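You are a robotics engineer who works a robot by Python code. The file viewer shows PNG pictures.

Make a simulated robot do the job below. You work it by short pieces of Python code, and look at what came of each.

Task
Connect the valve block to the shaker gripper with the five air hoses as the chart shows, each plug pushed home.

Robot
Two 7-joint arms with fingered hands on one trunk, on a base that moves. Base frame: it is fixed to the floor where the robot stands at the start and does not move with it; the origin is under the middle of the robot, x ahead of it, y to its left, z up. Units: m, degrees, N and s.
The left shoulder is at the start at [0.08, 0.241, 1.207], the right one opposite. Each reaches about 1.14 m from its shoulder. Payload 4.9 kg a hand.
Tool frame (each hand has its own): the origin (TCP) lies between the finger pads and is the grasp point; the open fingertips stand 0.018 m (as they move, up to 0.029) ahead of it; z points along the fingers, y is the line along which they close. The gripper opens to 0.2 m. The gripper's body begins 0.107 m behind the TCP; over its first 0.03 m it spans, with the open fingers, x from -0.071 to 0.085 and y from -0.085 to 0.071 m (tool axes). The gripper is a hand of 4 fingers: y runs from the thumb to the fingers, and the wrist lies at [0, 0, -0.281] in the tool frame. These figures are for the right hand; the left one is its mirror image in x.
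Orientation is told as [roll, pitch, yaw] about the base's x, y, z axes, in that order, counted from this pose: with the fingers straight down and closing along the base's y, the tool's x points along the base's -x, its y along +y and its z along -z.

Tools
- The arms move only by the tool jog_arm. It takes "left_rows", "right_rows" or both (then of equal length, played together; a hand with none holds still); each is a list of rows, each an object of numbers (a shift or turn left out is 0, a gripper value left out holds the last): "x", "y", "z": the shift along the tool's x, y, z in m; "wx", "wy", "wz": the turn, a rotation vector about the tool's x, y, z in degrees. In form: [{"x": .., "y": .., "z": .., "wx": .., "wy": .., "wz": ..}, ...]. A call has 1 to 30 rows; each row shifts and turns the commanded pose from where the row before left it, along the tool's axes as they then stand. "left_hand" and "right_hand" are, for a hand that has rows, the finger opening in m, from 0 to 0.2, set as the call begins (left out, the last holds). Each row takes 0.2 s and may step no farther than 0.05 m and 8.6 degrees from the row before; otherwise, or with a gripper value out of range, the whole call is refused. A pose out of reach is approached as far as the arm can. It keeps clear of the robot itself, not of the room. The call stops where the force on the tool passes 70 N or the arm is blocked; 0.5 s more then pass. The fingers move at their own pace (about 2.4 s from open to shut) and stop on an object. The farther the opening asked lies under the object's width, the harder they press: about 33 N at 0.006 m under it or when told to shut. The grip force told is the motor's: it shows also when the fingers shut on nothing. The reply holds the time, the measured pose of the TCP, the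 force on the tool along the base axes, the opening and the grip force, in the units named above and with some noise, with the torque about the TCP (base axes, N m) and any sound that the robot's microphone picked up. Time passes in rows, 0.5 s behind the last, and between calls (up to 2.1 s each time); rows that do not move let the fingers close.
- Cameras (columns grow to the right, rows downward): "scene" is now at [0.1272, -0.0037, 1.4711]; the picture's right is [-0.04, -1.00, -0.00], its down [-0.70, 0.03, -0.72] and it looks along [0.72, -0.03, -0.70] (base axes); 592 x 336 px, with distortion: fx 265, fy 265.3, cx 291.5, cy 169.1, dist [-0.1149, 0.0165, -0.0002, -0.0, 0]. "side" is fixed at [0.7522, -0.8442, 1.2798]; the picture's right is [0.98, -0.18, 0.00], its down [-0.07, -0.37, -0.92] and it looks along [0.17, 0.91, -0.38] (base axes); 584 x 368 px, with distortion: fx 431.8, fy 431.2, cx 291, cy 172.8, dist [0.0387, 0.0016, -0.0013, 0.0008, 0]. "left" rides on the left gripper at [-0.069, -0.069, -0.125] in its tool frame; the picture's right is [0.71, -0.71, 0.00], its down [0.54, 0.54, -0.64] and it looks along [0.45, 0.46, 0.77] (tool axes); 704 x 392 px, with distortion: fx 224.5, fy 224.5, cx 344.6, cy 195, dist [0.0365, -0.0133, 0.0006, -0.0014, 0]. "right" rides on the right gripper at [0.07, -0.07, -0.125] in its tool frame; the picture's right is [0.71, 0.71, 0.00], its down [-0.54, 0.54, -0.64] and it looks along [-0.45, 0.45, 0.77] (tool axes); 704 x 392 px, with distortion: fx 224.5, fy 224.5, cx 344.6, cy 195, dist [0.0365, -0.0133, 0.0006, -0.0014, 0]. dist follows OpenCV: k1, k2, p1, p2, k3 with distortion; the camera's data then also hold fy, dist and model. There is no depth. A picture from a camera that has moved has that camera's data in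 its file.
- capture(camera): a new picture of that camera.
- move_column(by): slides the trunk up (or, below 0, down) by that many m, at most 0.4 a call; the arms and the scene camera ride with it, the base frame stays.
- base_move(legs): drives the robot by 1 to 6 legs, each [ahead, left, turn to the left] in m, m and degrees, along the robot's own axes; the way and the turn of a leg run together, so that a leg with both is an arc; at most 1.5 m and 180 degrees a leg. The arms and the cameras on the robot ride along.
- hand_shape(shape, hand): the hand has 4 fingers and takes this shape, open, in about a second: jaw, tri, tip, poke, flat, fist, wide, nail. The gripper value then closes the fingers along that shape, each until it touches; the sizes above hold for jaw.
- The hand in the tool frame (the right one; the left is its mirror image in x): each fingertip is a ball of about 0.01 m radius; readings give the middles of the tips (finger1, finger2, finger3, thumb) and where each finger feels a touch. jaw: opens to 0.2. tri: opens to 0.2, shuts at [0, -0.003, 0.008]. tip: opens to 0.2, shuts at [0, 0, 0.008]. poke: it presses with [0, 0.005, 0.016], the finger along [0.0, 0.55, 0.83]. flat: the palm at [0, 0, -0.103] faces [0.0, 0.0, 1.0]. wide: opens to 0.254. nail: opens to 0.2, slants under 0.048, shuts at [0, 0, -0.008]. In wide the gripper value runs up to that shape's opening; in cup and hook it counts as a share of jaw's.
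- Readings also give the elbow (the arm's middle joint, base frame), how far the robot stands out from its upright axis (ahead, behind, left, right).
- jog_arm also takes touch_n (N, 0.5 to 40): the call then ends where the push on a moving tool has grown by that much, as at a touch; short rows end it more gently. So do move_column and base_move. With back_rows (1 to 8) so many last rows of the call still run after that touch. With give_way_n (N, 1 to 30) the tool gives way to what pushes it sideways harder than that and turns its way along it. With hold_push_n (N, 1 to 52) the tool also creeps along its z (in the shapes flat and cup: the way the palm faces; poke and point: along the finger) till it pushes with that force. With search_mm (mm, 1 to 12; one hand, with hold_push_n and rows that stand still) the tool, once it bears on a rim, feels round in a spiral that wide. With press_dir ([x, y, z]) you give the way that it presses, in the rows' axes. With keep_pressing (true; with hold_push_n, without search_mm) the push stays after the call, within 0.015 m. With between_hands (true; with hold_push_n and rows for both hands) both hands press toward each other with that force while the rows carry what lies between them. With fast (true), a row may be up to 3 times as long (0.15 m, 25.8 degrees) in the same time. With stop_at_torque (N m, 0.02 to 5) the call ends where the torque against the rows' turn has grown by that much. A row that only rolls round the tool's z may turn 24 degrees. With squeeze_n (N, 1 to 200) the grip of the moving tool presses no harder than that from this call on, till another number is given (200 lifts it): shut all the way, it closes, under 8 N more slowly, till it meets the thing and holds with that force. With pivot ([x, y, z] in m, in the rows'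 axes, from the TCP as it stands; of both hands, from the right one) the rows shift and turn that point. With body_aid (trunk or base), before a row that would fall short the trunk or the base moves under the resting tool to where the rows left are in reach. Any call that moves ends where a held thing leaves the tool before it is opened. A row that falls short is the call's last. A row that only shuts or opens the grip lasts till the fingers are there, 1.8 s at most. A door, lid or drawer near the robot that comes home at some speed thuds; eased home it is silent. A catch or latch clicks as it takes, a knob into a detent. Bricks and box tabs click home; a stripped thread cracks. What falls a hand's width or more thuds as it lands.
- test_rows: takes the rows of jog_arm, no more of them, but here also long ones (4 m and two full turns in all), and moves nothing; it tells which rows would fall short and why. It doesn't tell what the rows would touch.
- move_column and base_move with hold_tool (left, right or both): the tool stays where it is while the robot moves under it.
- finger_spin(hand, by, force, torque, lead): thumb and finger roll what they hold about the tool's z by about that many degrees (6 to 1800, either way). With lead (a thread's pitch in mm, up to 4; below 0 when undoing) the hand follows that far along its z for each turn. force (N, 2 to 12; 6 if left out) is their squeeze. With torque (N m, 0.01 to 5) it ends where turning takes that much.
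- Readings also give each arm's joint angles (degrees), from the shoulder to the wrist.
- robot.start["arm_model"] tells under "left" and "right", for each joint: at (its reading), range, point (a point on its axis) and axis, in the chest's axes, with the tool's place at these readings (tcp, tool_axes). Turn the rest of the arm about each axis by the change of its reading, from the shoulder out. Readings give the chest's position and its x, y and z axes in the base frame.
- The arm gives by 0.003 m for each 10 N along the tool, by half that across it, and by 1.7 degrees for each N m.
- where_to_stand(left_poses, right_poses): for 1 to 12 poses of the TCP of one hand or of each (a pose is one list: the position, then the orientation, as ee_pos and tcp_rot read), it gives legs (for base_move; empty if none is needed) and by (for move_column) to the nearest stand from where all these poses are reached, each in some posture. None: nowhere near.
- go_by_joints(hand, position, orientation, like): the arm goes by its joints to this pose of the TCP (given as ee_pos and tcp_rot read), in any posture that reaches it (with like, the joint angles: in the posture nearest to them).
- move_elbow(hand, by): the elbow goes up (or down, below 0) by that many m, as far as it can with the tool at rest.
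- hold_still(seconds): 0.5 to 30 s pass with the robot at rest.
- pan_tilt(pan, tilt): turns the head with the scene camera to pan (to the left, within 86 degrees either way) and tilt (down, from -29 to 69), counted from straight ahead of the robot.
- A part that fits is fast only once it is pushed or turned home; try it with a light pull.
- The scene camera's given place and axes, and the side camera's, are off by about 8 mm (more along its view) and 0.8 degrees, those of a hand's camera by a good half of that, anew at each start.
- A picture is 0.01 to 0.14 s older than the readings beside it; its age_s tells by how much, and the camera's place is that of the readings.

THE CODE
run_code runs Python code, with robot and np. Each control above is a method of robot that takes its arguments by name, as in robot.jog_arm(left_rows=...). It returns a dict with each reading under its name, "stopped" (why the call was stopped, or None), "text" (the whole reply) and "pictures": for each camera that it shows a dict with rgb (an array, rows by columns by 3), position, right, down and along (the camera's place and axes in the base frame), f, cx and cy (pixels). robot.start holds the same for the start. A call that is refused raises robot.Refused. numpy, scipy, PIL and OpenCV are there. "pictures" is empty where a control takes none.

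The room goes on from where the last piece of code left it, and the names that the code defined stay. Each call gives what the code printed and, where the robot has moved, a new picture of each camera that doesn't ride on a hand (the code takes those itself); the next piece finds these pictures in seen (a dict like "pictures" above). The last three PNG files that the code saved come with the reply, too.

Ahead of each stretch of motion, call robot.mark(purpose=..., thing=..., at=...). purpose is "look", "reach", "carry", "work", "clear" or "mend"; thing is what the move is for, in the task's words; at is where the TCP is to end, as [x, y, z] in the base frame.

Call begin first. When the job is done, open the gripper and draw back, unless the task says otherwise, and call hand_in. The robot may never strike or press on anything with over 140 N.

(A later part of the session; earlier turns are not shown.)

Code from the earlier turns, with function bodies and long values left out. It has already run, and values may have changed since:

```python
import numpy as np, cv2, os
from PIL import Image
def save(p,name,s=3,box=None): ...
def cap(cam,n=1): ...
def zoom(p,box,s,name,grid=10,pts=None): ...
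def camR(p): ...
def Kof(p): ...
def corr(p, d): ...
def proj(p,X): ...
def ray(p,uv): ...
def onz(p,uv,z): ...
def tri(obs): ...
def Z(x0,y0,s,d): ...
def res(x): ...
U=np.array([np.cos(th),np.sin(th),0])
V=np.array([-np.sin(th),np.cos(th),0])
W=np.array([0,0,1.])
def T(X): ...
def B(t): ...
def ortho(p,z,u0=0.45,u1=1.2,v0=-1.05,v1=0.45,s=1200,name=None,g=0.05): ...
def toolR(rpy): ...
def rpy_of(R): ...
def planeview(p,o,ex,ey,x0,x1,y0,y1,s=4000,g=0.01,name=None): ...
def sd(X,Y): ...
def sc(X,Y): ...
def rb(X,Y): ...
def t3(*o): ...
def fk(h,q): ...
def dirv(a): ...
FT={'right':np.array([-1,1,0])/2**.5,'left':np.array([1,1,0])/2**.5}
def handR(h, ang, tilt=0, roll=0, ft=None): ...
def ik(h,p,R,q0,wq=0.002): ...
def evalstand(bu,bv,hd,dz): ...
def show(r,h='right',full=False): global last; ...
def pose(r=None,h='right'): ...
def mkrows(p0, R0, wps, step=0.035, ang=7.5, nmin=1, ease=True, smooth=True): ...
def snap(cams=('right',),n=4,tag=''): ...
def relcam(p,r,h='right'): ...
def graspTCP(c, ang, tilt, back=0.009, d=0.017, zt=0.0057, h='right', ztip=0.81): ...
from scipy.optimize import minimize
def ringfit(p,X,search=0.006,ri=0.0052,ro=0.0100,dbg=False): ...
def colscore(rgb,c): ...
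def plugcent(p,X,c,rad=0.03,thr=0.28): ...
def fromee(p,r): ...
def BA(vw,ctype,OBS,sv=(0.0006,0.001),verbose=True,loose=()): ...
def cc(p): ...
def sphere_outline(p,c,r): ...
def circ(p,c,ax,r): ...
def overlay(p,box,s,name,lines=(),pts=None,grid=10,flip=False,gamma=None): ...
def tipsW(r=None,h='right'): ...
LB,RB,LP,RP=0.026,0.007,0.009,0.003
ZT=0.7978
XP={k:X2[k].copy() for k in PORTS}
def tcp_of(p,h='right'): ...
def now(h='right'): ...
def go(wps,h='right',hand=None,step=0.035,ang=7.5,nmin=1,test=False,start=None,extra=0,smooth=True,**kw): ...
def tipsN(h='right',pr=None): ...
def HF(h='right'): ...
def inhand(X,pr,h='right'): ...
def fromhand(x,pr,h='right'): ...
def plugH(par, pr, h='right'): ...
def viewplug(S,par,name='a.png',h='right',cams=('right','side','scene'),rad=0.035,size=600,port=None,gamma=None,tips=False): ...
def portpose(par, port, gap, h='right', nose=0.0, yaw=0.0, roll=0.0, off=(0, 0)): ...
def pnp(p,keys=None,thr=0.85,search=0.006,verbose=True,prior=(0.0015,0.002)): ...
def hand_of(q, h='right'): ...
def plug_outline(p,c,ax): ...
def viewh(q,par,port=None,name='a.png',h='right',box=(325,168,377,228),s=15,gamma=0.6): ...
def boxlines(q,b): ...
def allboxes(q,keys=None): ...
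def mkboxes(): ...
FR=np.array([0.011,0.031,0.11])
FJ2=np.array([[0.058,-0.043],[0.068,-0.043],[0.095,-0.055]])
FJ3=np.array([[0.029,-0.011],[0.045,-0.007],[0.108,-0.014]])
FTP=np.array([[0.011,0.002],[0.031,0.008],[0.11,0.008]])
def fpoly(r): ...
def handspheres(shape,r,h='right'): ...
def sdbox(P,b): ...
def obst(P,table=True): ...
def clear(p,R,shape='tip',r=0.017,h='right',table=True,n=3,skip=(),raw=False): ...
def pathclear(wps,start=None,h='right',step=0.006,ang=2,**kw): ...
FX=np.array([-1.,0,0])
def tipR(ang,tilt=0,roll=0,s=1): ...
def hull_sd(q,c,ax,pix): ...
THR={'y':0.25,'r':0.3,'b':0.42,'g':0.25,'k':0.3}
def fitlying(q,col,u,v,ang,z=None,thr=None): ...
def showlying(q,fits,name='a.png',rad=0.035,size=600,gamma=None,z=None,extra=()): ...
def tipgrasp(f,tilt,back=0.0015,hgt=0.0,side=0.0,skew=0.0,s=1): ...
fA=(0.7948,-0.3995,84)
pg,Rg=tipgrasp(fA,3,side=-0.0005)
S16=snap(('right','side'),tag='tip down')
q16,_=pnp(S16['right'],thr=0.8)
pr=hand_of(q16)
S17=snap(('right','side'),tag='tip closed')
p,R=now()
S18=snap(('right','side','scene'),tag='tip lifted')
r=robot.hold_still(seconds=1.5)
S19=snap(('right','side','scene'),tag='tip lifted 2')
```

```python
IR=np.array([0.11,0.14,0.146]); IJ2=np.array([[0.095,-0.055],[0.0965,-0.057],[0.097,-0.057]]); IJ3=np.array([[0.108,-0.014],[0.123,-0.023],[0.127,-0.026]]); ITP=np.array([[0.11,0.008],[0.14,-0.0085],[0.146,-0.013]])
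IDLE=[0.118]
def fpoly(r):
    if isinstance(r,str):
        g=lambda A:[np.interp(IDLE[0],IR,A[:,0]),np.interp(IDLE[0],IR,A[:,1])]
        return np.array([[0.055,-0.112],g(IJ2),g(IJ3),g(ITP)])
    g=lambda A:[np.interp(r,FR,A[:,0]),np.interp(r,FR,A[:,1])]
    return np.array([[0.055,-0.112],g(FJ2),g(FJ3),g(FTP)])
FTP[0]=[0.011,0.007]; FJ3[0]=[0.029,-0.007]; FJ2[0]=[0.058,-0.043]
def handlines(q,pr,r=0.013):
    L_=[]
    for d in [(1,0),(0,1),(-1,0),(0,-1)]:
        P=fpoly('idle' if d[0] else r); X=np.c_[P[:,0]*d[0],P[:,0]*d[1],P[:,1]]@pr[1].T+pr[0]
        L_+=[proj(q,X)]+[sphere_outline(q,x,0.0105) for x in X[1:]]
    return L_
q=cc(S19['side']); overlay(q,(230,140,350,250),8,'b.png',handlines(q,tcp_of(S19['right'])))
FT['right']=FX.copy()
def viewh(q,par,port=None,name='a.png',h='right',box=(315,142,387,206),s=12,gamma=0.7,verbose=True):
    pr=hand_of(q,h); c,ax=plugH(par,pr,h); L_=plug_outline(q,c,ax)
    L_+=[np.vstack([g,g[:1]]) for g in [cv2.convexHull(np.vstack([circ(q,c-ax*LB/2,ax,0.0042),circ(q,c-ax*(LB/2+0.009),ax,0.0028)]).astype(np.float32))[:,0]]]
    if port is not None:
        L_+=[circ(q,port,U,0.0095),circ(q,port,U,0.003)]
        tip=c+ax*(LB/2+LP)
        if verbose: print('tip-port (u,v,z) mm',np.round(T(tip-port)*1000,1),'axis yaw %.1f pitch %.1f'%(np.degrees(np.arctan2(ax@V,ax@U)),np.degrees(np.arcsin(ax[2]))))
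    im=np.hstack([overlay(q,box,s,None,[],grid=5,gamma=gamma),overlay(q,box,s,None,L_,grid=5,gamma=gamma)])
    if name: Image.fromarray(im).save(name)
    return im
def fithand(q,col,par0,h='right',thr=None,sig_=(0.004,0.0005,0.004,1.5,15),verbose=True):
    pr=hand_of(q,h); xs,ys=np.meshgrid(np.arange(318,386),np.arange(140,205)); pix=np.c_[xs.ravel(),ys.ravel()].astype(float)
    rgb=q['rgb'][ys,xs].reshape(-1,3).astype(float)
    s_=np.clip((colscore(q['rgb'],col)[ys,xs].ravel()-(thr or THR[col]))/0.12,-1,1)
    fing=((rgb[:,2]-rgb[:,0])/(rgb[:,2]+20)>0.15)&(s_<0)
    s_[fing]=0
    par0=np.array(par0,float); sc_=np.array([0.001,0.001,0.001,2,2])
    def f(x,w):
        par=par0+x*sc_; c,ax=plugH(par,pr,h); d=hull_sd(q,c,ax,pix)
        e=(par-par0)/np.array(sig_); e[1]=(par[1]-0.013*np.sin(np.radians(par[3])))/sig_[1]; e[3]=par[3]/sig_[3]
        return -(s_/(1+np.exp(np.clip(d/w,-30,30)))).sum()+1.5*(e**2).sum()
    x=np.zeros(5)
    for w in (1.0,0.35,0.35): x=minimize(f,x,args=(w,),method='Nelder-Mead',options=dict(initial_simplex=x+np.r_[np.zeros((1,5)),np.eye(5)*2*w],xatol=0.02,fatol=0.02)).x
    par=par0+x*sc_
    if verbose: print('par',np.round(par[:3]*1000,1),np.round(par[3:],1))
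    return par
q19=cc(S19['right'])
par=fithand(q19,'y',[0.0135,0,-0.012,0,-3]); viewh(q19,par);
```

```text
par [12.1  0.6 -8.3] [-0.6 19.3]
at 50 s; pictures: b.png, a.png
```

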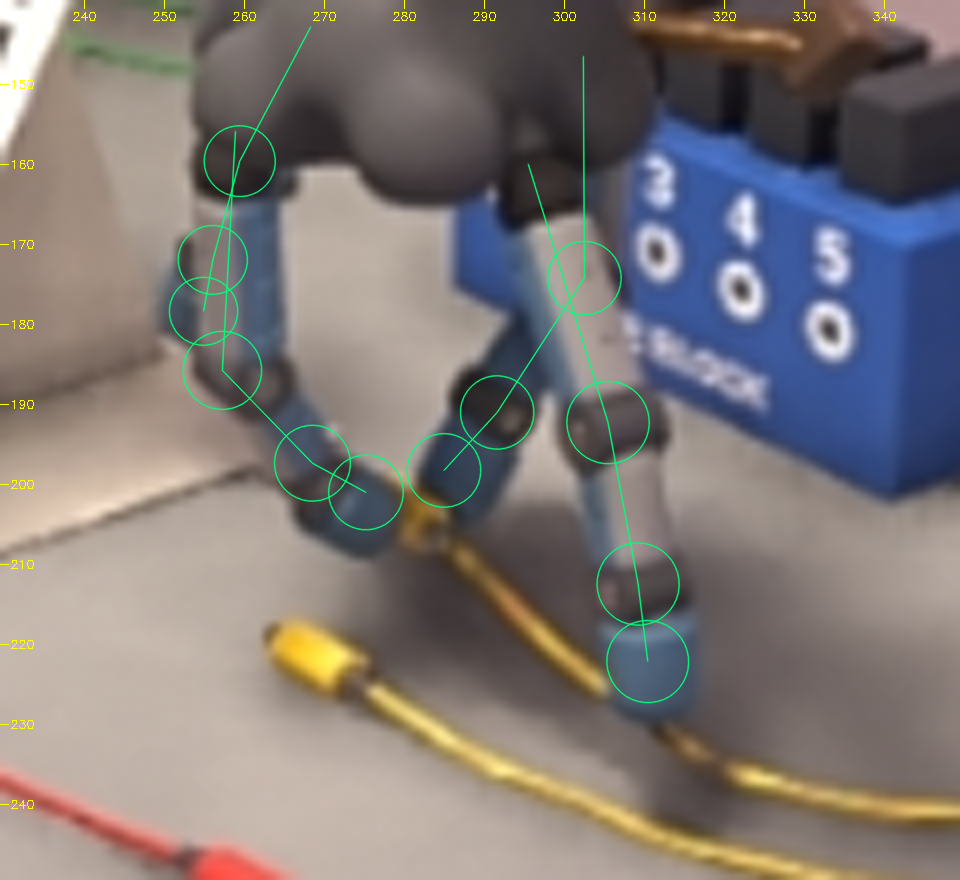

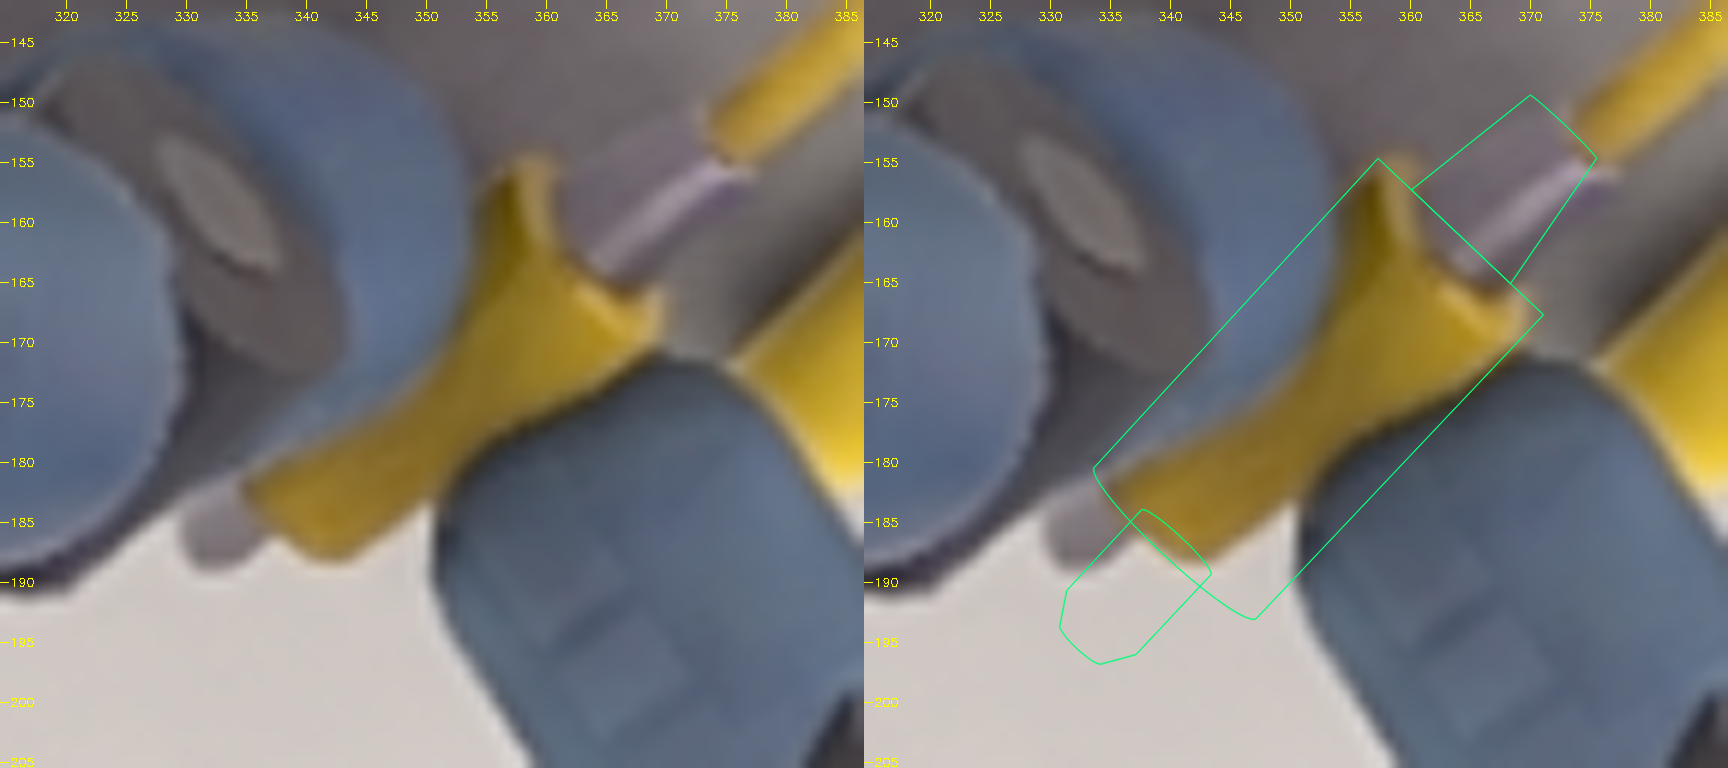

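```python
def par2(q,pin,tail,lat=0.0,yaw=0.0,h='right'):
    pr=hand_of(q,h); o=inhand(q['position'],pr,h); P=[]
    for uv,a in ((pin,0.021),(tail,-0.022)):
        d=ray(q,uv)@pr[1]@HF(h); l=lat+a*np.tan(np.radians(yaw)); P.append(o+d*(l-o[1])/d[1])
    a=P[0]-P[1]; L=np.linalg.norm(a); a/=L
    front=P[0]-a*(LP-0.001)
    par=np.r_[front,np.degrees(np.arctan2(a[1],a[0])),np.degrees(np.arcsin(a[2]))]
    print('len %.1f'%(L*1000),'par',np.round(par[:3]*1000,1),np.round(par[3:],1)); return par
par=par2(q19,(332.3,186.0),(375.3,153.7))
i1=viewh(q19,par,name=None)
par_=par2(cc(S16['right']),(334.3,187.3),(377.8,156.5),lat=0.002)
i2=viewh(cc(S16['right']),par_,name=None)
Image.fromarray(np.vstack([i1,i2])).save('a.png')
```

```text
len 44.5 par [ 13.2   0.  -16.3] [ 0.  -4.6]
len 44.8 par [ 13.    2.  -15.9] [ 0.  -6.8]
at 50 s; pictures: a.png
```

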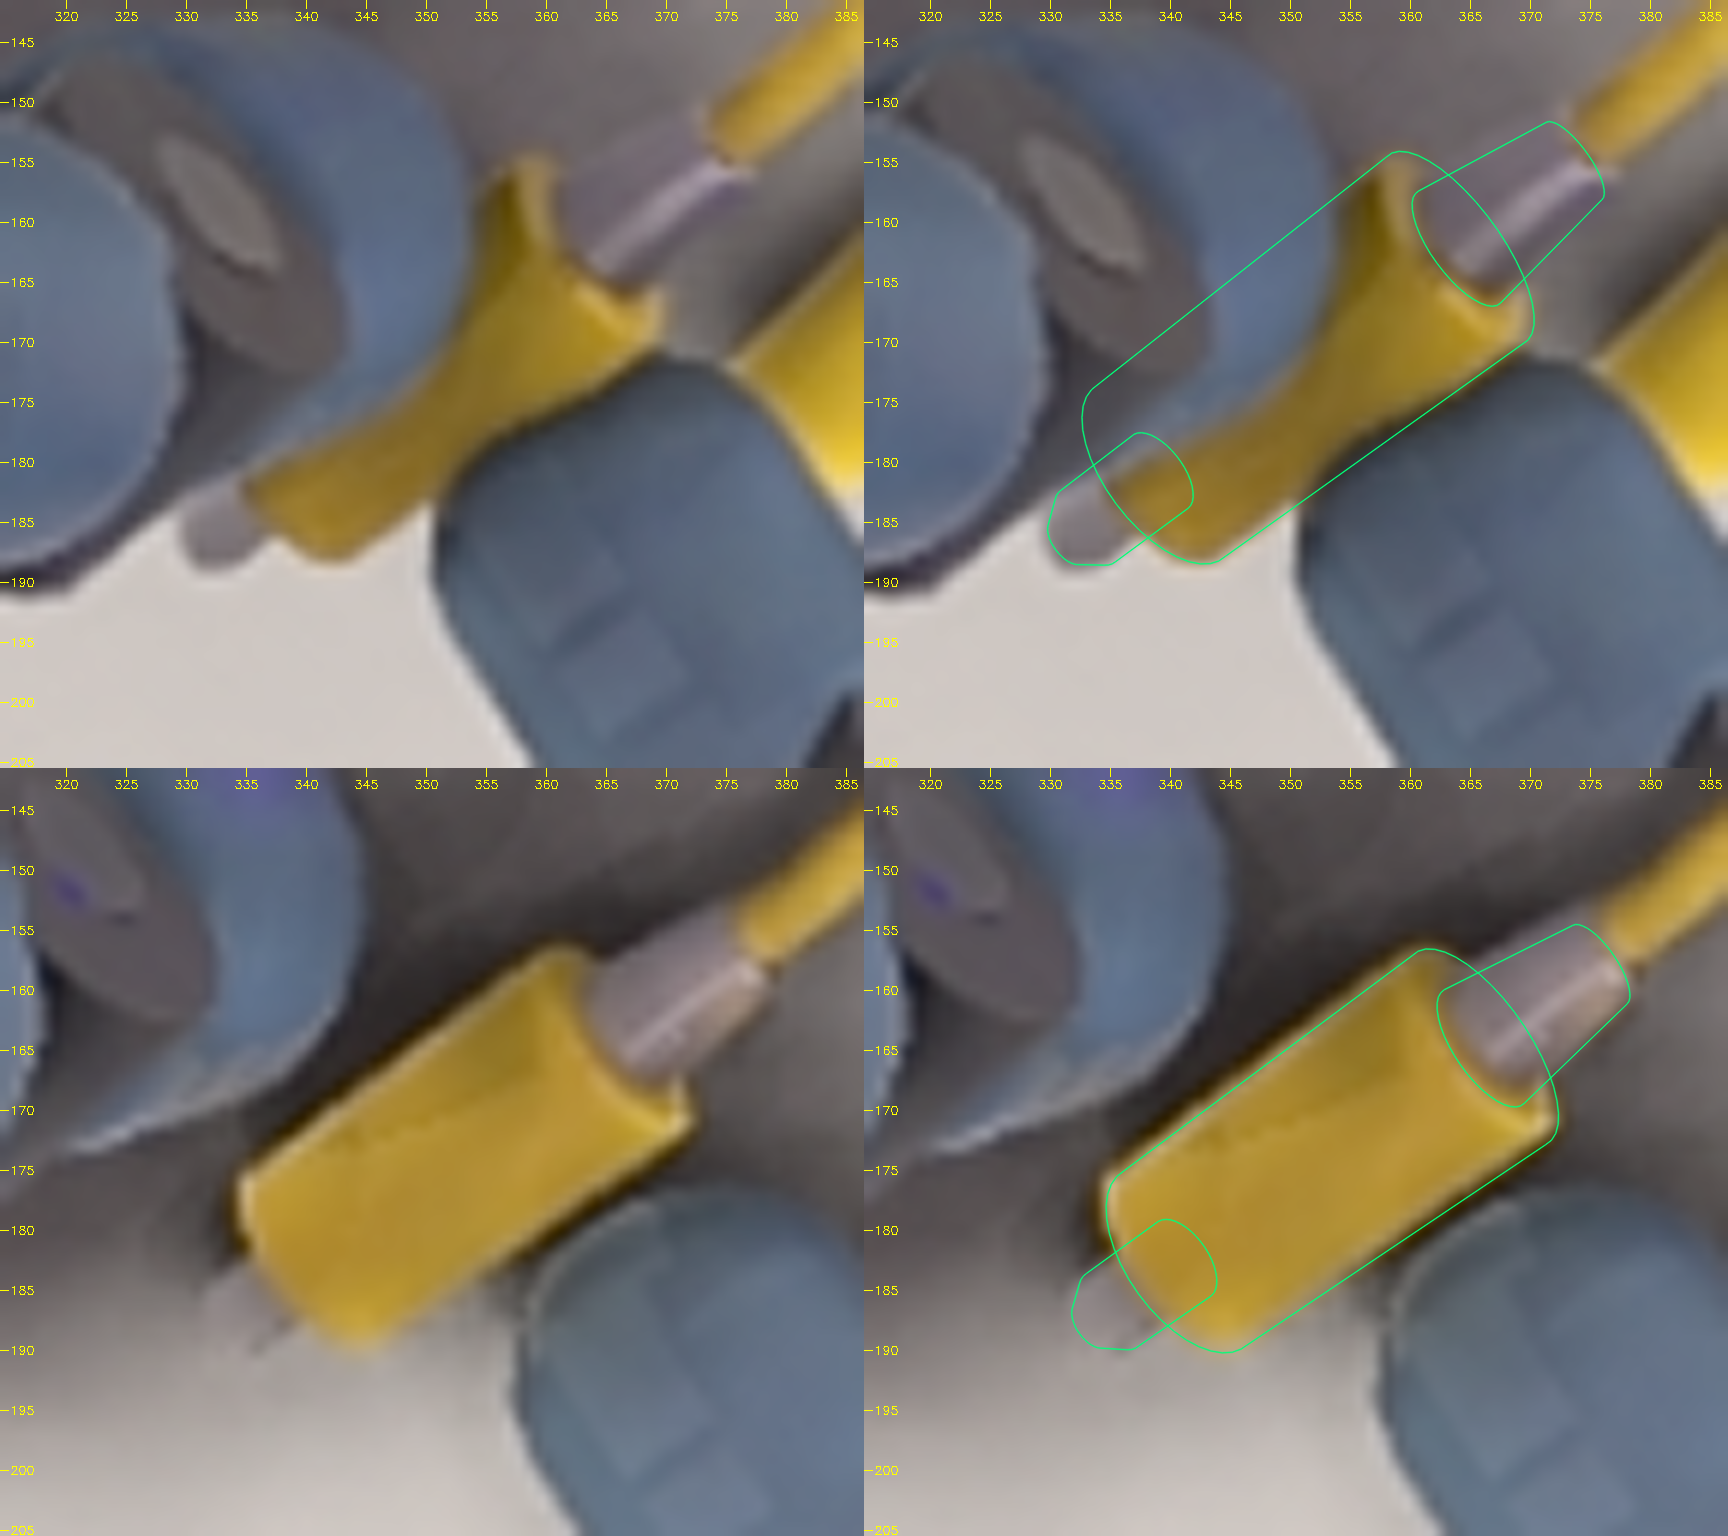

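```python
LAT=-0.0005
par=par2(q19,(332.3,186.0),(375.3,153.7),lat=LAT)
zax=0.013
SK=[('f+y','base'),('th','base'),('f+y','valve'),('th','valve')]
def table_lean(keys,idle,tilts=(15,18,20,22,24),pg_=0.0135):
    IDLE[0]=idle
    for k in keys:
        res_=[]
        for tilt in tilts:
            best=None
            for roll in range(-45,46,5):
                R=tipR(0,tilt,roll); m=min(clear(XP[k]-g*U-R@np.array([0,0,zax]),R,r=0.013,n=1,skip=SK)[0] for g in (pg_,pg_+0.009))
                if best is None or m[0]-0.03*abs(roll)>best[0][0]-0.03*abs(best[1]): best=(m,roll)
            res_.append('%d:%s r%d %s'%(tilt,best[0][0],best[1],best[0][1]))
        print(idle,k,' | '.join(res_))
for idle in (0.12,0.133): table_lean(['V1','V2','V3','V5','G1','G2','G3','G5'],idle)
IDLE[0]=0.133
ZB=0.886
def station(u,v,head,tilt):
    R=tipR(head,tilt); return B([u,v,ZB+RB])-R@np.array([0,0,zax]),R
for v,hd in [(-0.531,12),(-0.535,15),(-0.598,0),(-0.657,0)]:
    ps,Rs=station(0.977,v,hd,22); print(v,hd,clear(ps,Rs,r=0.013,skip=SK))
```

```text
len 44.2 par [ 12.6  -0.5 -15.2] [ 0.  -4.6]
0.12 V1 15:-2.9 r-20 valve | 18:-1.6 r-20 valve | 20:-4.9 r-15 sol1 | 22:-9.8 r0 chart | 24:-9.2 r20 sol2
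0.12 V2 15:-5.1 r-15 sol2 | 18:-5.1 r-15 sol2 | 20:-4.9 r-15 sol2 | 22:-4.7 r15 sol2 | 24:-4.5 r15 sol2
0.12 V3 15:-5.1 r-15 sol3 | 18:-5.1 r-15 sol3 | 20:-4.9 r-15 sol3 | 22:-4.7 r15 sol3 | 24:-4.5 r15 sol3
0.12 V5 15:-2.9 r20 valve | 18:-1.7 r20 valve | 20:-1.3 r20 valve | 22:0.5 r20 valve | 24:1.1 r25 valve
0.12 G1 15:-11.1 r-10 jawL | 18:-6.1 r-15 jawL | 20:-3.2 r-20 base | 22:0.3 r-20 base | 24:1.3 r-25 table
0.12 G2 15:-8.9 r0 base | 18:-3.0 r0 base | 20:0.8 r0 base | 22:2.9 r0 table | 24:1.3 r25 table
0.12 G3 15:-8.9 r0 base | 18:-3.0 r0 base | 20:0.8 r0 base | 22:2.9 r0 table | 24:0.3 r-20 table
0.12 G5 15:-10.2 r10 jawR | 18:-5.4 r15 base | 20:-3.2 r20 base | 22:0.3 r20 base | 24:1.3 r25 table
0.133 V1 15:5.2 r-25 chart | 18:-0.0 r-20 chart | 20:-2.3 r15 chart | 22:-6.6 r20 sol2 | 24:-7.1 r20 chart
0.133 V2 15:-3.1 r-15 sol2 | 18:-2.5 r-15 sol2 | 20:-2.2 r15 sol3 | 22:-1.8 r15 sol3 | 24:-2.7 r15 foot
0.133 V3 15:-3.1 r-15 sol3 | 18:-2.5 r-15 sol3 | 20:-2.2 r15 sol4 | 22:-1.8 r15 sol4 | 24:-1.2 r15 sol4
0.133 V5 15:6.4 r25 valve | 18:9.0 r25 sol5 | 20:10.2 r45 valve | 22:11.9 r45 valve | 24:9.8 r45 table
0.133 G1 15:-2.7 r-20 base | 18:1.6 r-20 jawL | 20:4.9 r-25 base | 22:7.0 r-30 base | 24:7.1 r-40 table
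0.133 G2 15:1.4 r0 base | 18:7.3 r5 base | 20:9.2 r10 table | 22:5.0 r15 table | 24:5.3 r35 table
0.133 G3 15:-2.7 r-20 base | 18:2.6 r-20 post | 20:5.2 r-20 post | 22:5.7 r-20 table | 24:1.4 r-20 table
0.133 G5 15:-2.7 r20 base | 18:2.6 r20 jawR | 20:4.9 r25 base | 22:7.4 r45 base | 24:9.2 r45 table
-0.531 12 [(8.2, 'jawL', 'thtip'), (15.5, 'padL', 'th1'), (51.2, 'table', 'f+x2')]
-0.535 15 [(7.6, 'jawL', 'thtip'), (13.7, 'padL', 'th2'), (47.4, 'lid', 'palm')]
-0.598 0 [(8.5, 'post', 'f-xtip'), (15.5, 'padL', 'f-x1'), (17.1, 'lid', 'f-x0')]
-0.657 0 [(7.5, 'post', 'f-xtip'), (15.5, 'padR', 'f-x1'), (16.5, 'lid', 'f-x0')]
at 50 s; pictures: none, as the robot has not moved
```

```python
IDLE[0]=0.13
ps,Rs=station(0.978,-0.532,13,21)
wp=[(B([0.83,-0.485,0.925]),tipR(50,10)),(B([0.915,-0.535,0.935]),tipR(18,20)),(ps+0.018*W,Rs)]
pc=pathclear(wp,r=0.013); print(pc)
if pc[0][0]>5:
    r=go(wp,step=0.025,squeeze_n=7,extra=1); print(r['right_fingertips'])
    S20=snap(('right','side','scene'),tag='station above')
    q20,_=pnp(S20['right'],thr=0.8)
    viewh(q20,par); overlay(q20,(0,0,704,392),2.5,'b.png',allboxes(q20,['base','jawL','sol5']),grid=50)
```

```text
[(6.9, 'jawL', 'thtip', 1.0), (13.6, 'padL', 'th1', 1.0), (18.9, 'base', 'f+ytip', 1.0), (38.4, 'sol5', 'f-xtip', 0.54), (41.8, 'table', 'f+ytip', 0.02)]
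t 53.2 stop None | T [ 0.9738 -0.5324  0.9225] rpy [0.1, -20.9, 41.2] F [-0.1  0.7  0.1] M [-0.01 -0.    0.02] open 0.0086 grip 6.9 q [43.2, 74.9, -90.2, 96.2, 61.1, -75.3, -48.1] elb [ 0.59 -0.86  1.19] {'right_touch': [None, [-0.0001, 0.0077, 0.0106], None, [-0.0004, -0.0059, 0.0103]], "right joints allow a turn about the tool's z of": [330.0, -130.0]}
 settled [ 0.9735 -0.533   0.9226] err [ 0.1  0.  -0.5] [ 0.05  0.19 -0.2 ]
[[0.1147, -0.0005, 0.0073], [-0.0003, 0.0139, 0.0084], [-0.1207, 0.0002, 0.0049], [0.0, -0.012, 0.008]]
pnp [('V5', np.float64(0.84)), ('G1', np.float64(0.89)), ('G2', np.float64(0.89))] shift [ 0.2 -1.3 -0.3] [ 0.04  0.09 -0.13] res [ 0.12 -0.06 -0.1   0.04  0.01 -0.01]
at 53 s; pictures: scene, side, a.png, b.png
```

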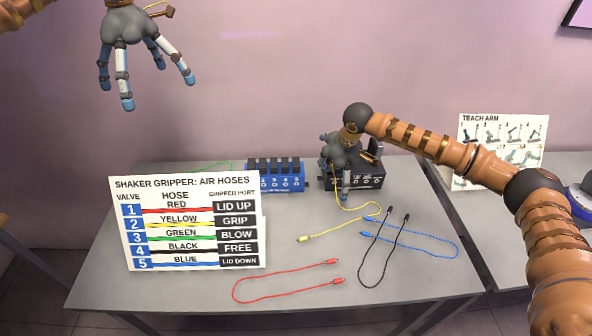

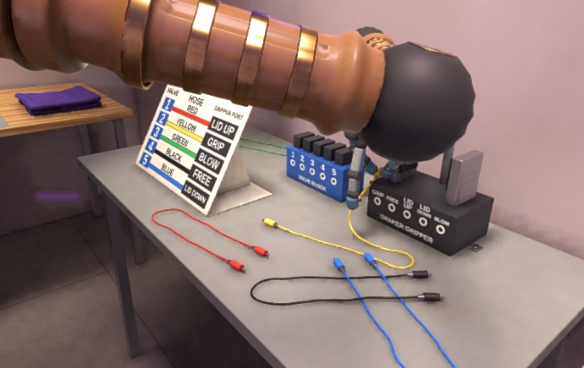

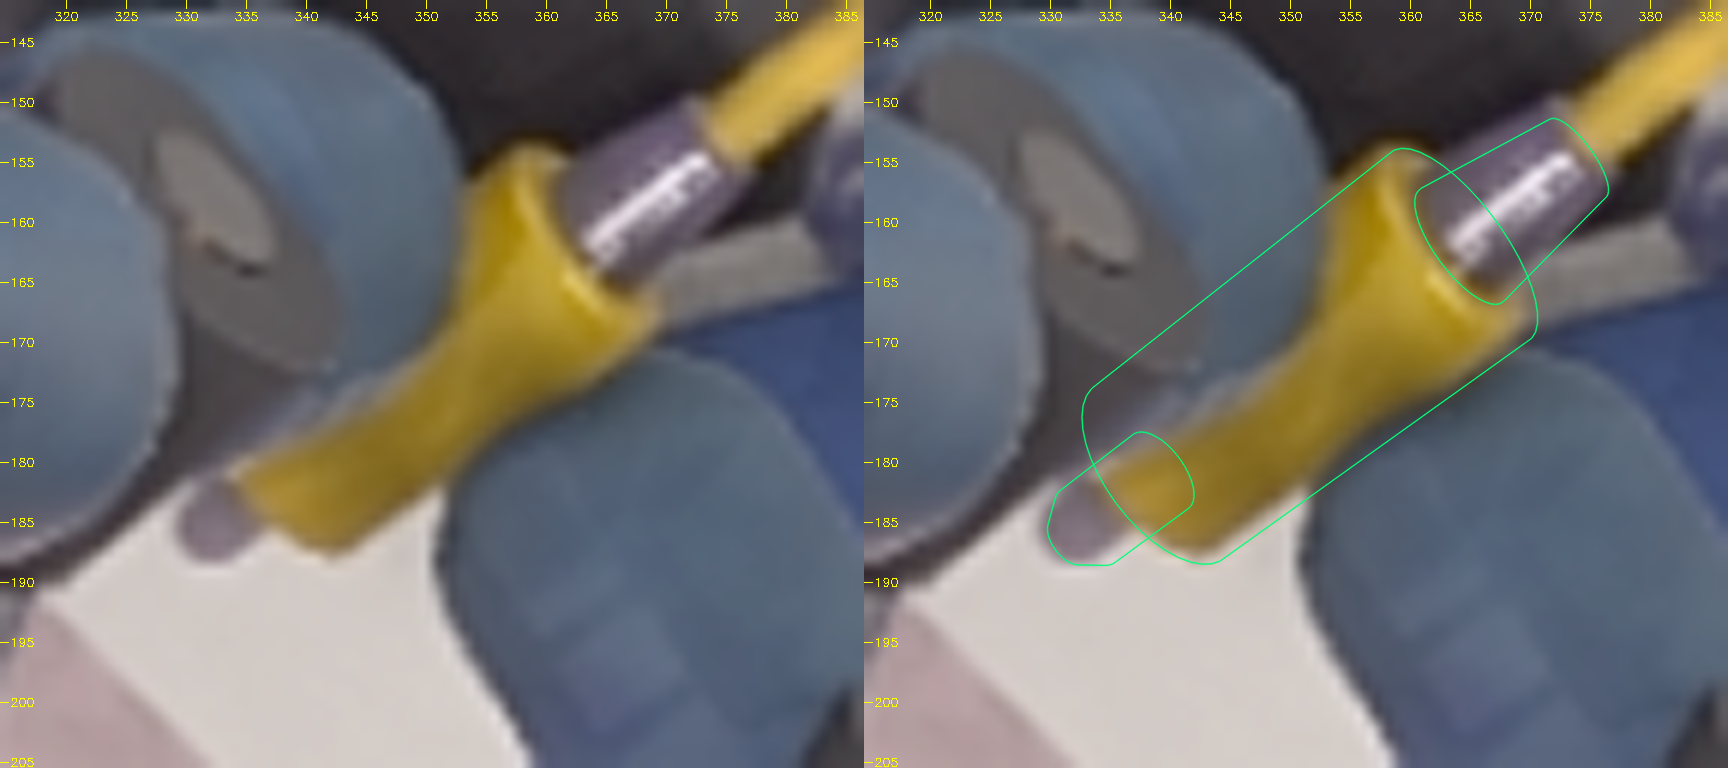

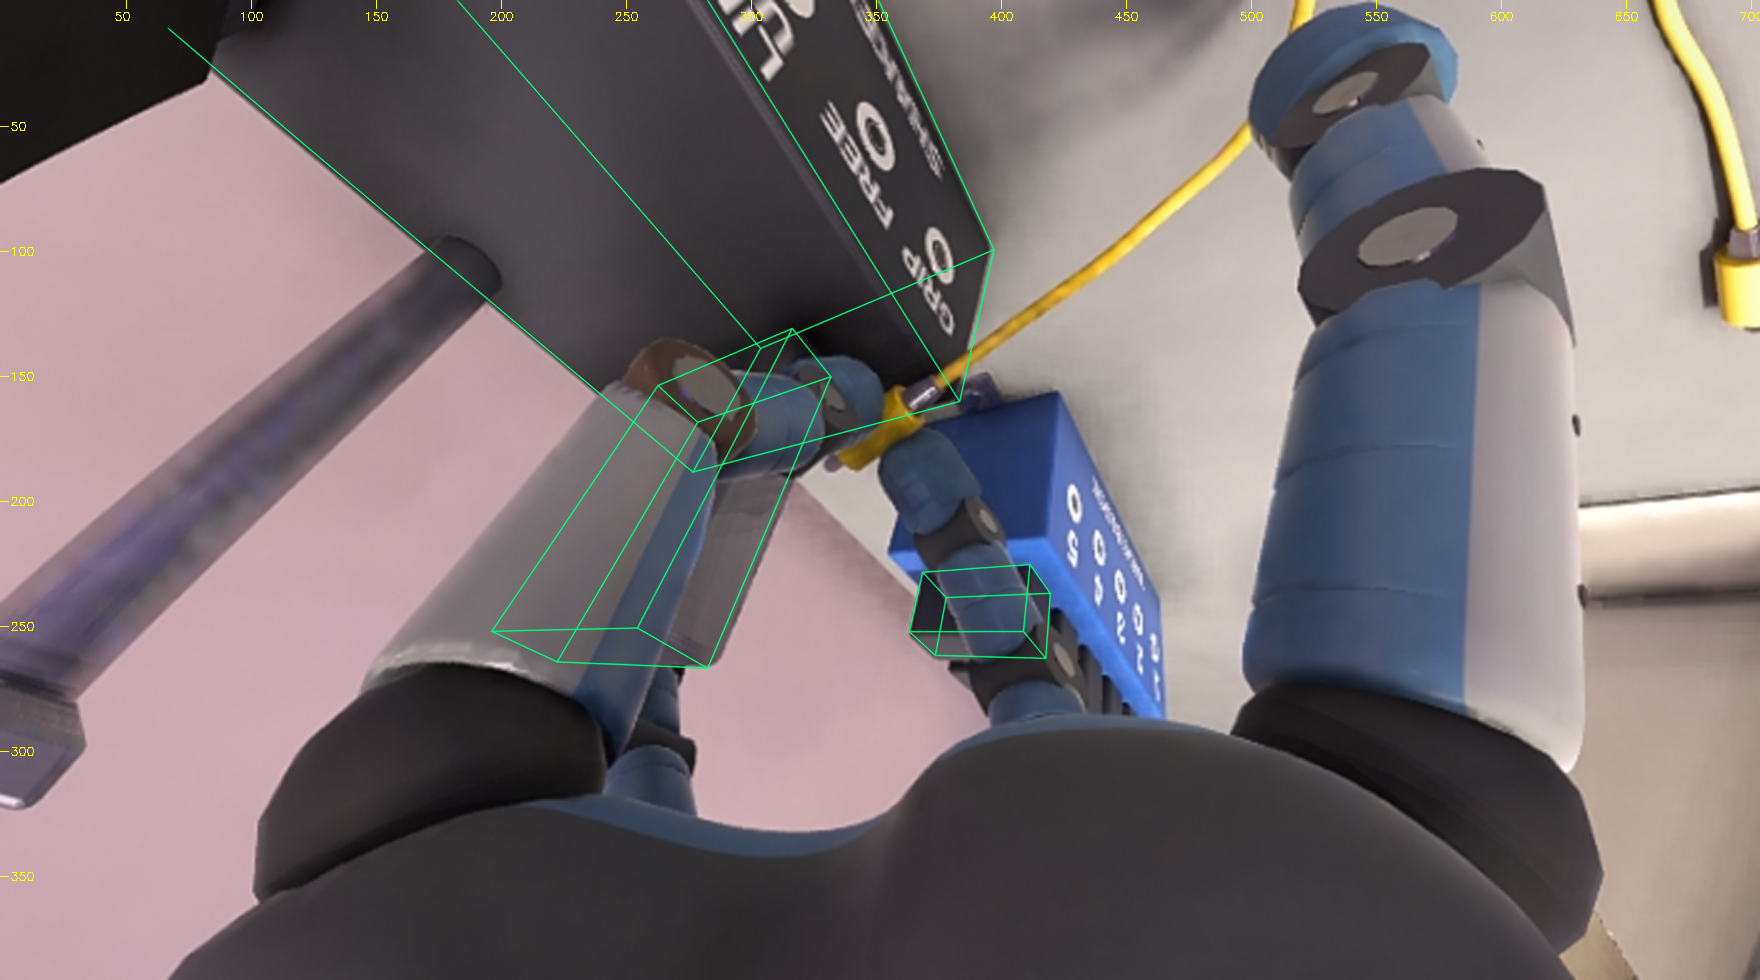

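```python
robot.mark(purpose='work',thing='yellow air hose plug, tipping it in the pinch',at=list(ps))
ps,Rs=station(0.977,-0.532,13,23)
r=go([(ps+0.007*W,Rs),(ps-0.008*W,Rs)],start=hand_of(q20),step=0.004,touch_n=7,smooth=False); print(r['right_fingertips'])
S21=snap(('right',),tag='station press')
q21,_=pnp(S21['right'],thr=0.8); print(T(hand_of(q21)[0]-ps))
viewh(q21,par);
```

```text
t 55.0 stop stopped in row 7 (right hand): the force on the tool changed by as much as was asked; the commanded pose now lies on the row's line, as far along as the tool got | T [ 0.9728 -0.5318  0.9102] rpy [-0.2, -23.2, 41.4] F [0.6 0.3 2. ] M [-0.    0.01 -0.01] open 0.0087 grip 7.1 q [44.2, 73.4, -91.3, 97.8, 57.4, -73.5, -46.9] elb [ 0.58 -0.87  1.18] {'right_touch': [None, [0.0002, 0.0061, 0.0092], None, [-0.0004, -0.006, 0.01]], "right joints allow a turn about the tool's z of": [260.0, -140.0], 'stopped in row 7 (right hand)': "the force on the tool changed by as much as was asked; the commanded pose now lies on the row's line, as far along as the tool got"}
 settled [ 0.9705 -0.5318  0.9123] err [-1.5  1.3 15.3] [-0.09 -0.26 -0.11]
[[0.1147, -0.0005, 0.0073], [-0.0005, 0.0128, 0.0081], [-0.1207, 0.0002, 0.0049], [0.0, -0.012, 0.008]]
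pnp [('V4', np.float64(0.82)), ('V5', np.float64(0.89)), ('G1', np.float64(0.93)), ('G2', np.float64(0.93))] shift [ 1.5 -0.8 -2.1] [ 0.05  0.05 -0.11] res [-0.01 -0.04  0.1  -0.01 -0.13 -0.02  0.06  0.03]
[-0.0002  0.0005  0.005 ]
at 55 s; pictures: scene, side, a.png
```

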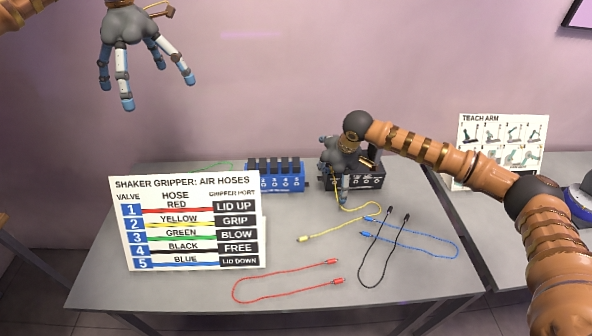

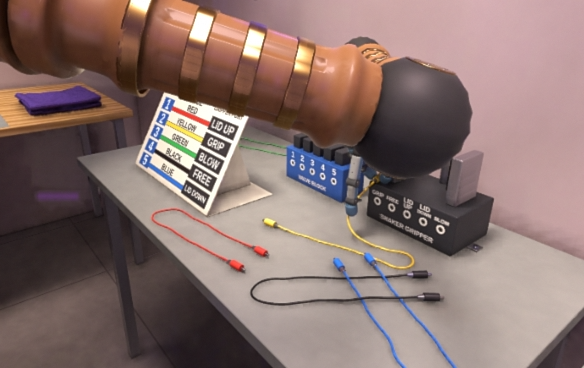

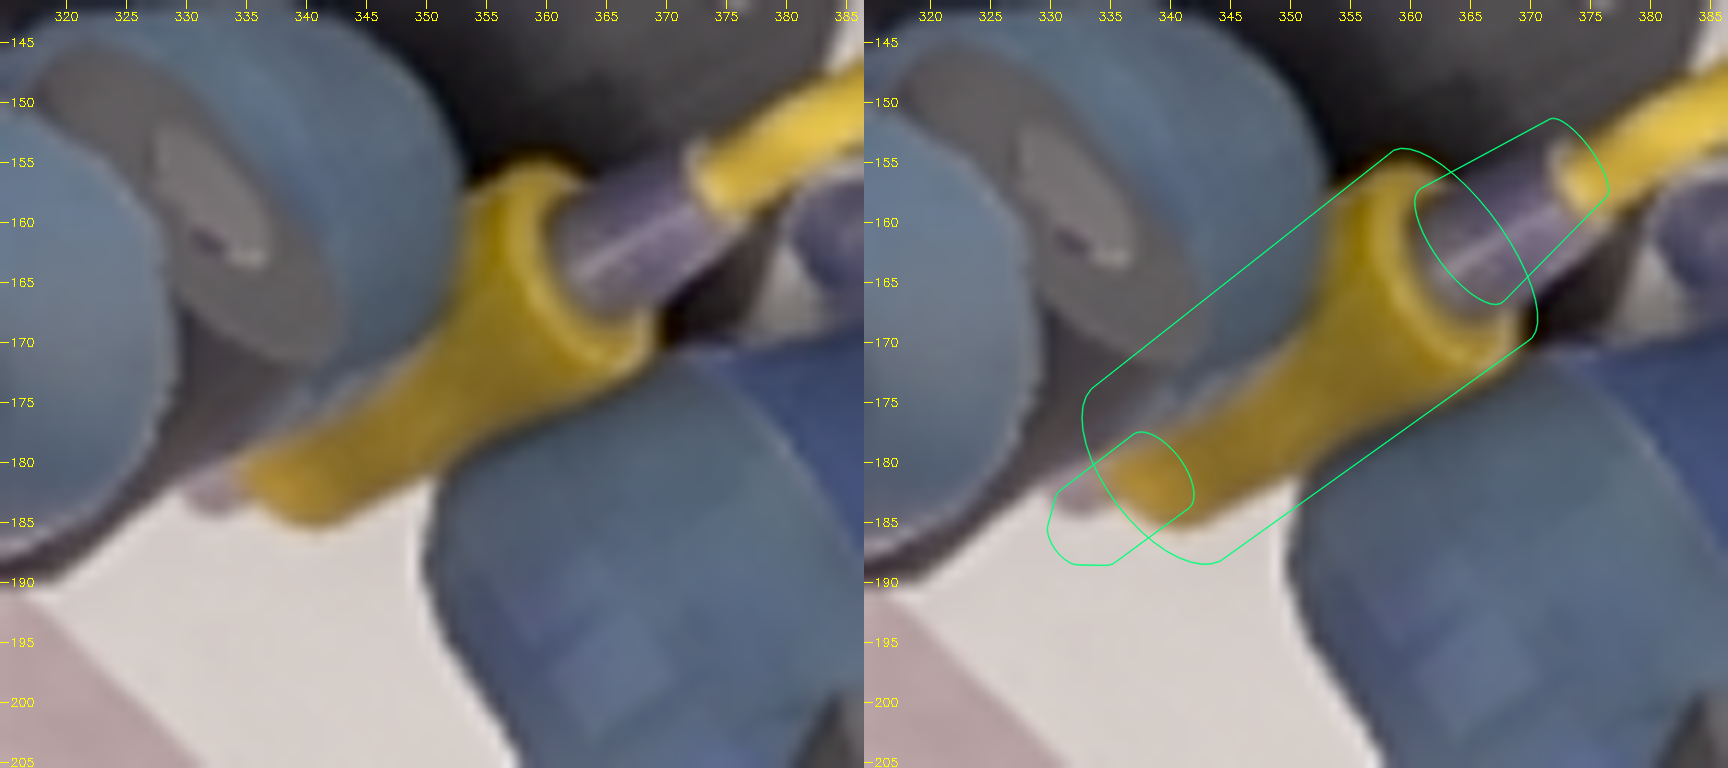

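```python
par=par2(q21,(332.3,181.2),(374.6,156.7),lat=LAT)
viewh(q21,par)
pr=hand_of(q21); c,ax=plugH(par,pr); print(T(c),T(ax))
IDLE[0]=0.12
for roll in (-15,-18,-22):
  for nose in (0,2):
    for gap in (0.008,0,-0.009):
        pp,Rp=portpose(par,XP['G1'],gap,roll=roll,nose=nose); print(roll,nose,gap,clear(pp,Rp,r=0.013,skip=SK))
```

```text
len 45.5 par [ 13.3  -0.5 -20.5] [  0. -17.]
[ 0.9792 -0.5315  0.8951] [0.9687 0.2236 0.108 ]
-15 0 0.008 [(-5.2, 'jawL', 'f-xtip'), (-4.2, 'base', 'f-xtip'), (16.1, 'table', 'f+xtip')]
-15 0 0 [(-5.2, 'jawL', 'f-xtip'), (-4.2, 'base', 'f-xtip'), (16.1, 'table', 'f+xtip')]
-15 0 -0.009 [(-5.2, 'jawL', 'f-xtip'), (-4.2, 'base', 'f-xtip'), (16.1, 'table', 'f+xtip')]
-15 2 0.008 [(-4.5, 'jawL', 'f-xtip'), (-1.3, 'base', 'f-xtip'), (11.4, 'table', 'f+xtip')]
-15 2 0 [(-4.5, 'jawL', 'f-xtip'), (-1.3, 'base', 'f-xtip'), (11.4, 'table', 'f+xtip')]
-15 2 -0.009 [(-4.5, 'jawL', 'f-xtip'), (-1.3, 'base', 'f-xtip'), (11.4, 'table', 'f+xtip')]
-18 0 0.008 [(-5.1, 'base', 'f-xtip'), (-2.8, 'jawL', 'f-xtip'), (16.3, 'table', 'f+xtip')]
-18 0 0 [(-5.1, 'base', 'f-xtip'), (-2.8, 'jawL', 'f-xtip'), (16.3, 'table', 'f+xtip')]
-18 0 -0.009 [(-5.1, 'base', 'f-xtip'), (-2.8, 'jawL', 'f-xtip'), (16.3, 'table', 'f+xtip')]
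-18 2 0.008 [(-2.3, 'base', 'f-xtip'), (-1.8, 'jawL', 'f-xtip'), (11.6, 'table', 'f+xtip')]
-18 2 0 [(-2.3, 'base', 'f-xtip'), (-1.8, 'jawL', 'f-xtip'), (11.6, 'table', 'f+xtip')]
-18 2 -0.009 [(-2.3, 'base', 'f-xtip'), (-1.8, 'jawL', 'f-xtip'), (11.6, 'table', 'f+xtip')]
-22 0 0.008 [(-6.5, 'base', 'f-xtip'), (0.5, 'jawL', 'f-xtip'), (16.6, 'table', 'f+xtip')]
-22 0 0 [(-6.5, 'base', 'f-xtip'), (0.5, 'jawL', 'f-xtip'), (16.6, 'table', 'f+xtip')]
-22 0 -0.009 [(-6.5, 'base', 'f-xtip'), (0.5, 'jawL', 'f-xtip'), (16.6, 'table', 'f+xtip')]
-22 2 0.008 [(-3.7, 'base', 'f-xtip'), (1.6, 'jawL', 'f-xtip'), (12.0, 'table', 'f+xtip')]
-22 2 0 [(-3.7, 'base', 'f-xtip'), (1.6, 'jawL', 'f-xtip'), (12.0, 'table', 'f+xtip')]
-22 2 -0.009 [(-3.7, 'base', 'f-xtip'), (1.6, 'jawL', 'f-xtip'), (12.0, 'table', 'f+xtip')]
at 55 s; pictures: a.png
```

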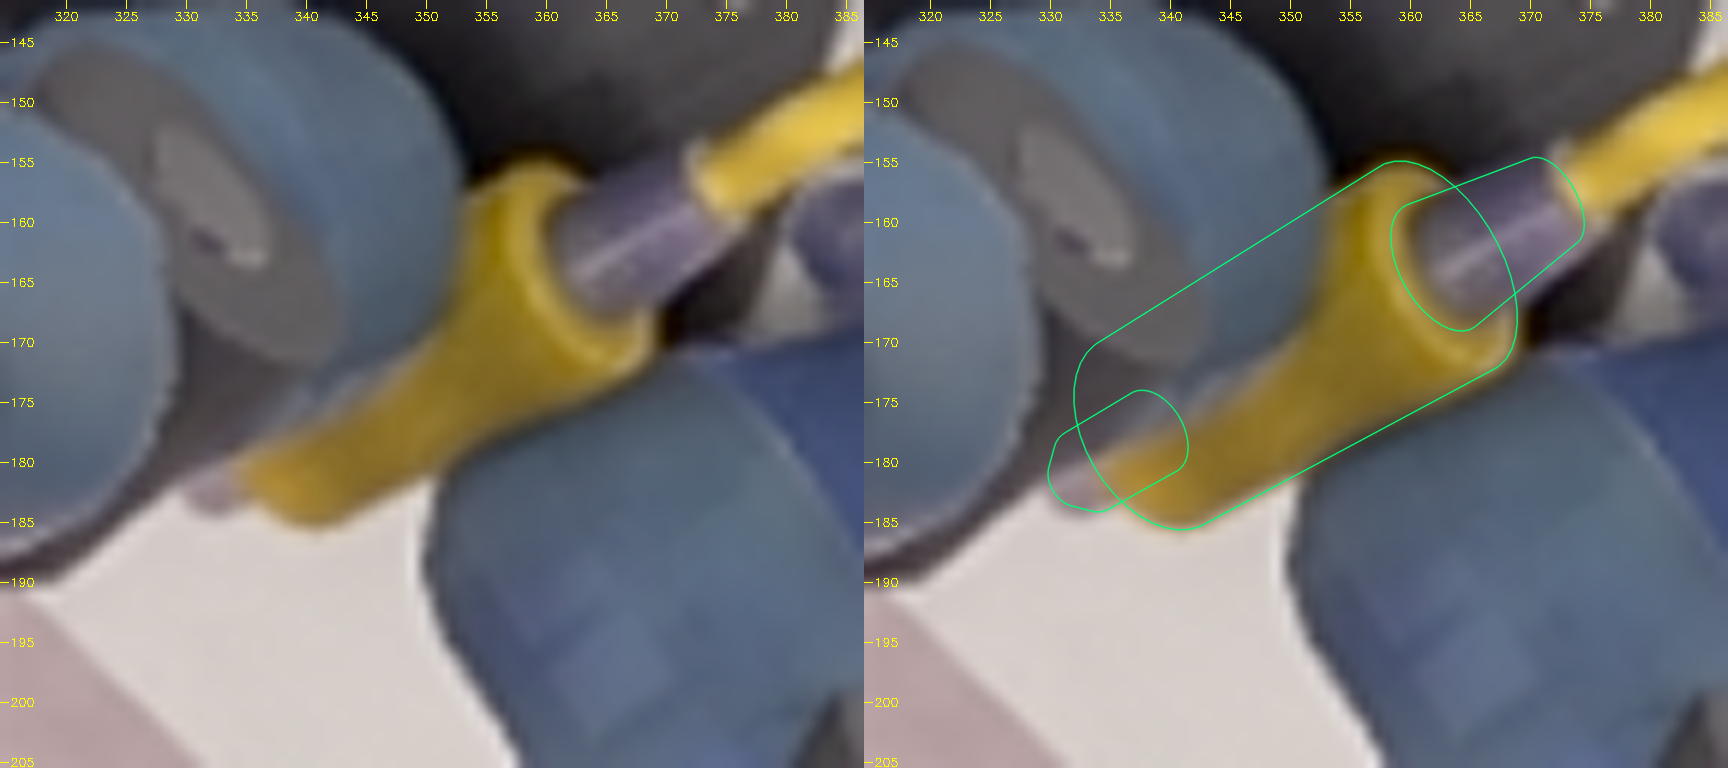

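```python
d=hand_of(q21)[1].T@(-W)
r=robot.jog_arm(right_rows=[dict(x=0.0)]*3,hold_push_n=8,press_dir=[float(x) for x in d]); show(r); print(r['right_fingertips'])
S22=snap(('right',),tag='station press2')
q22,_=pnp(S22['right'],thr=0.8); print(T(hand_of(q22)[0]-ps))
viewh(q22,par);
```

```text
t 56.0 stop None | T [ 0.9709 -0.5313  0.909 ] rpy [-0.3, -23.3, 41.4] F [ 1.6 -1.1  6. ] M [-0.06 -0.01  0.  ] open 0.0087 grip 7.5 q [44.2, 73.3, -91.4, 97.8, 57.2, -73.5, -46.9] elb [ 0.58 -0.86  1.17] {'left_mean force': [0.15, 0.27, 0.04], 'right_mean force': [1.4, 0.36, 5.14], 'right_touch': [None, [0.0003, 0.0064, 0.0105], None, [0.0025, -0.0079, 0.012]], "right joints allow a turn about the tool's z of": [260.0, -140.0]}
[[0.1147, -0.0005, 0.0073], [-0.0005, 0.0128, 0.0081], [-0.1207, 0.0002, 0.0049], [0.0, -0.012, 0.008]]
pnp [('V3', np.float64(0.83)), ('V4', np.float64(0.8)), ('V5', np.float64(0.89)), ('G1', np.float64(0.9)), ('G2', np.float64(0.92))] shift [ 1.  -0.9 -0.7] [ 0.01  0.06 -0.08] res [-0.04  0.07  0.03 -0.06  0.09 -0.05 -0.1  -0.01  0.02  0.03]
[-0.0007  0.0004  0.0041]
at 56 s; pictures: scene, side, a.png
```

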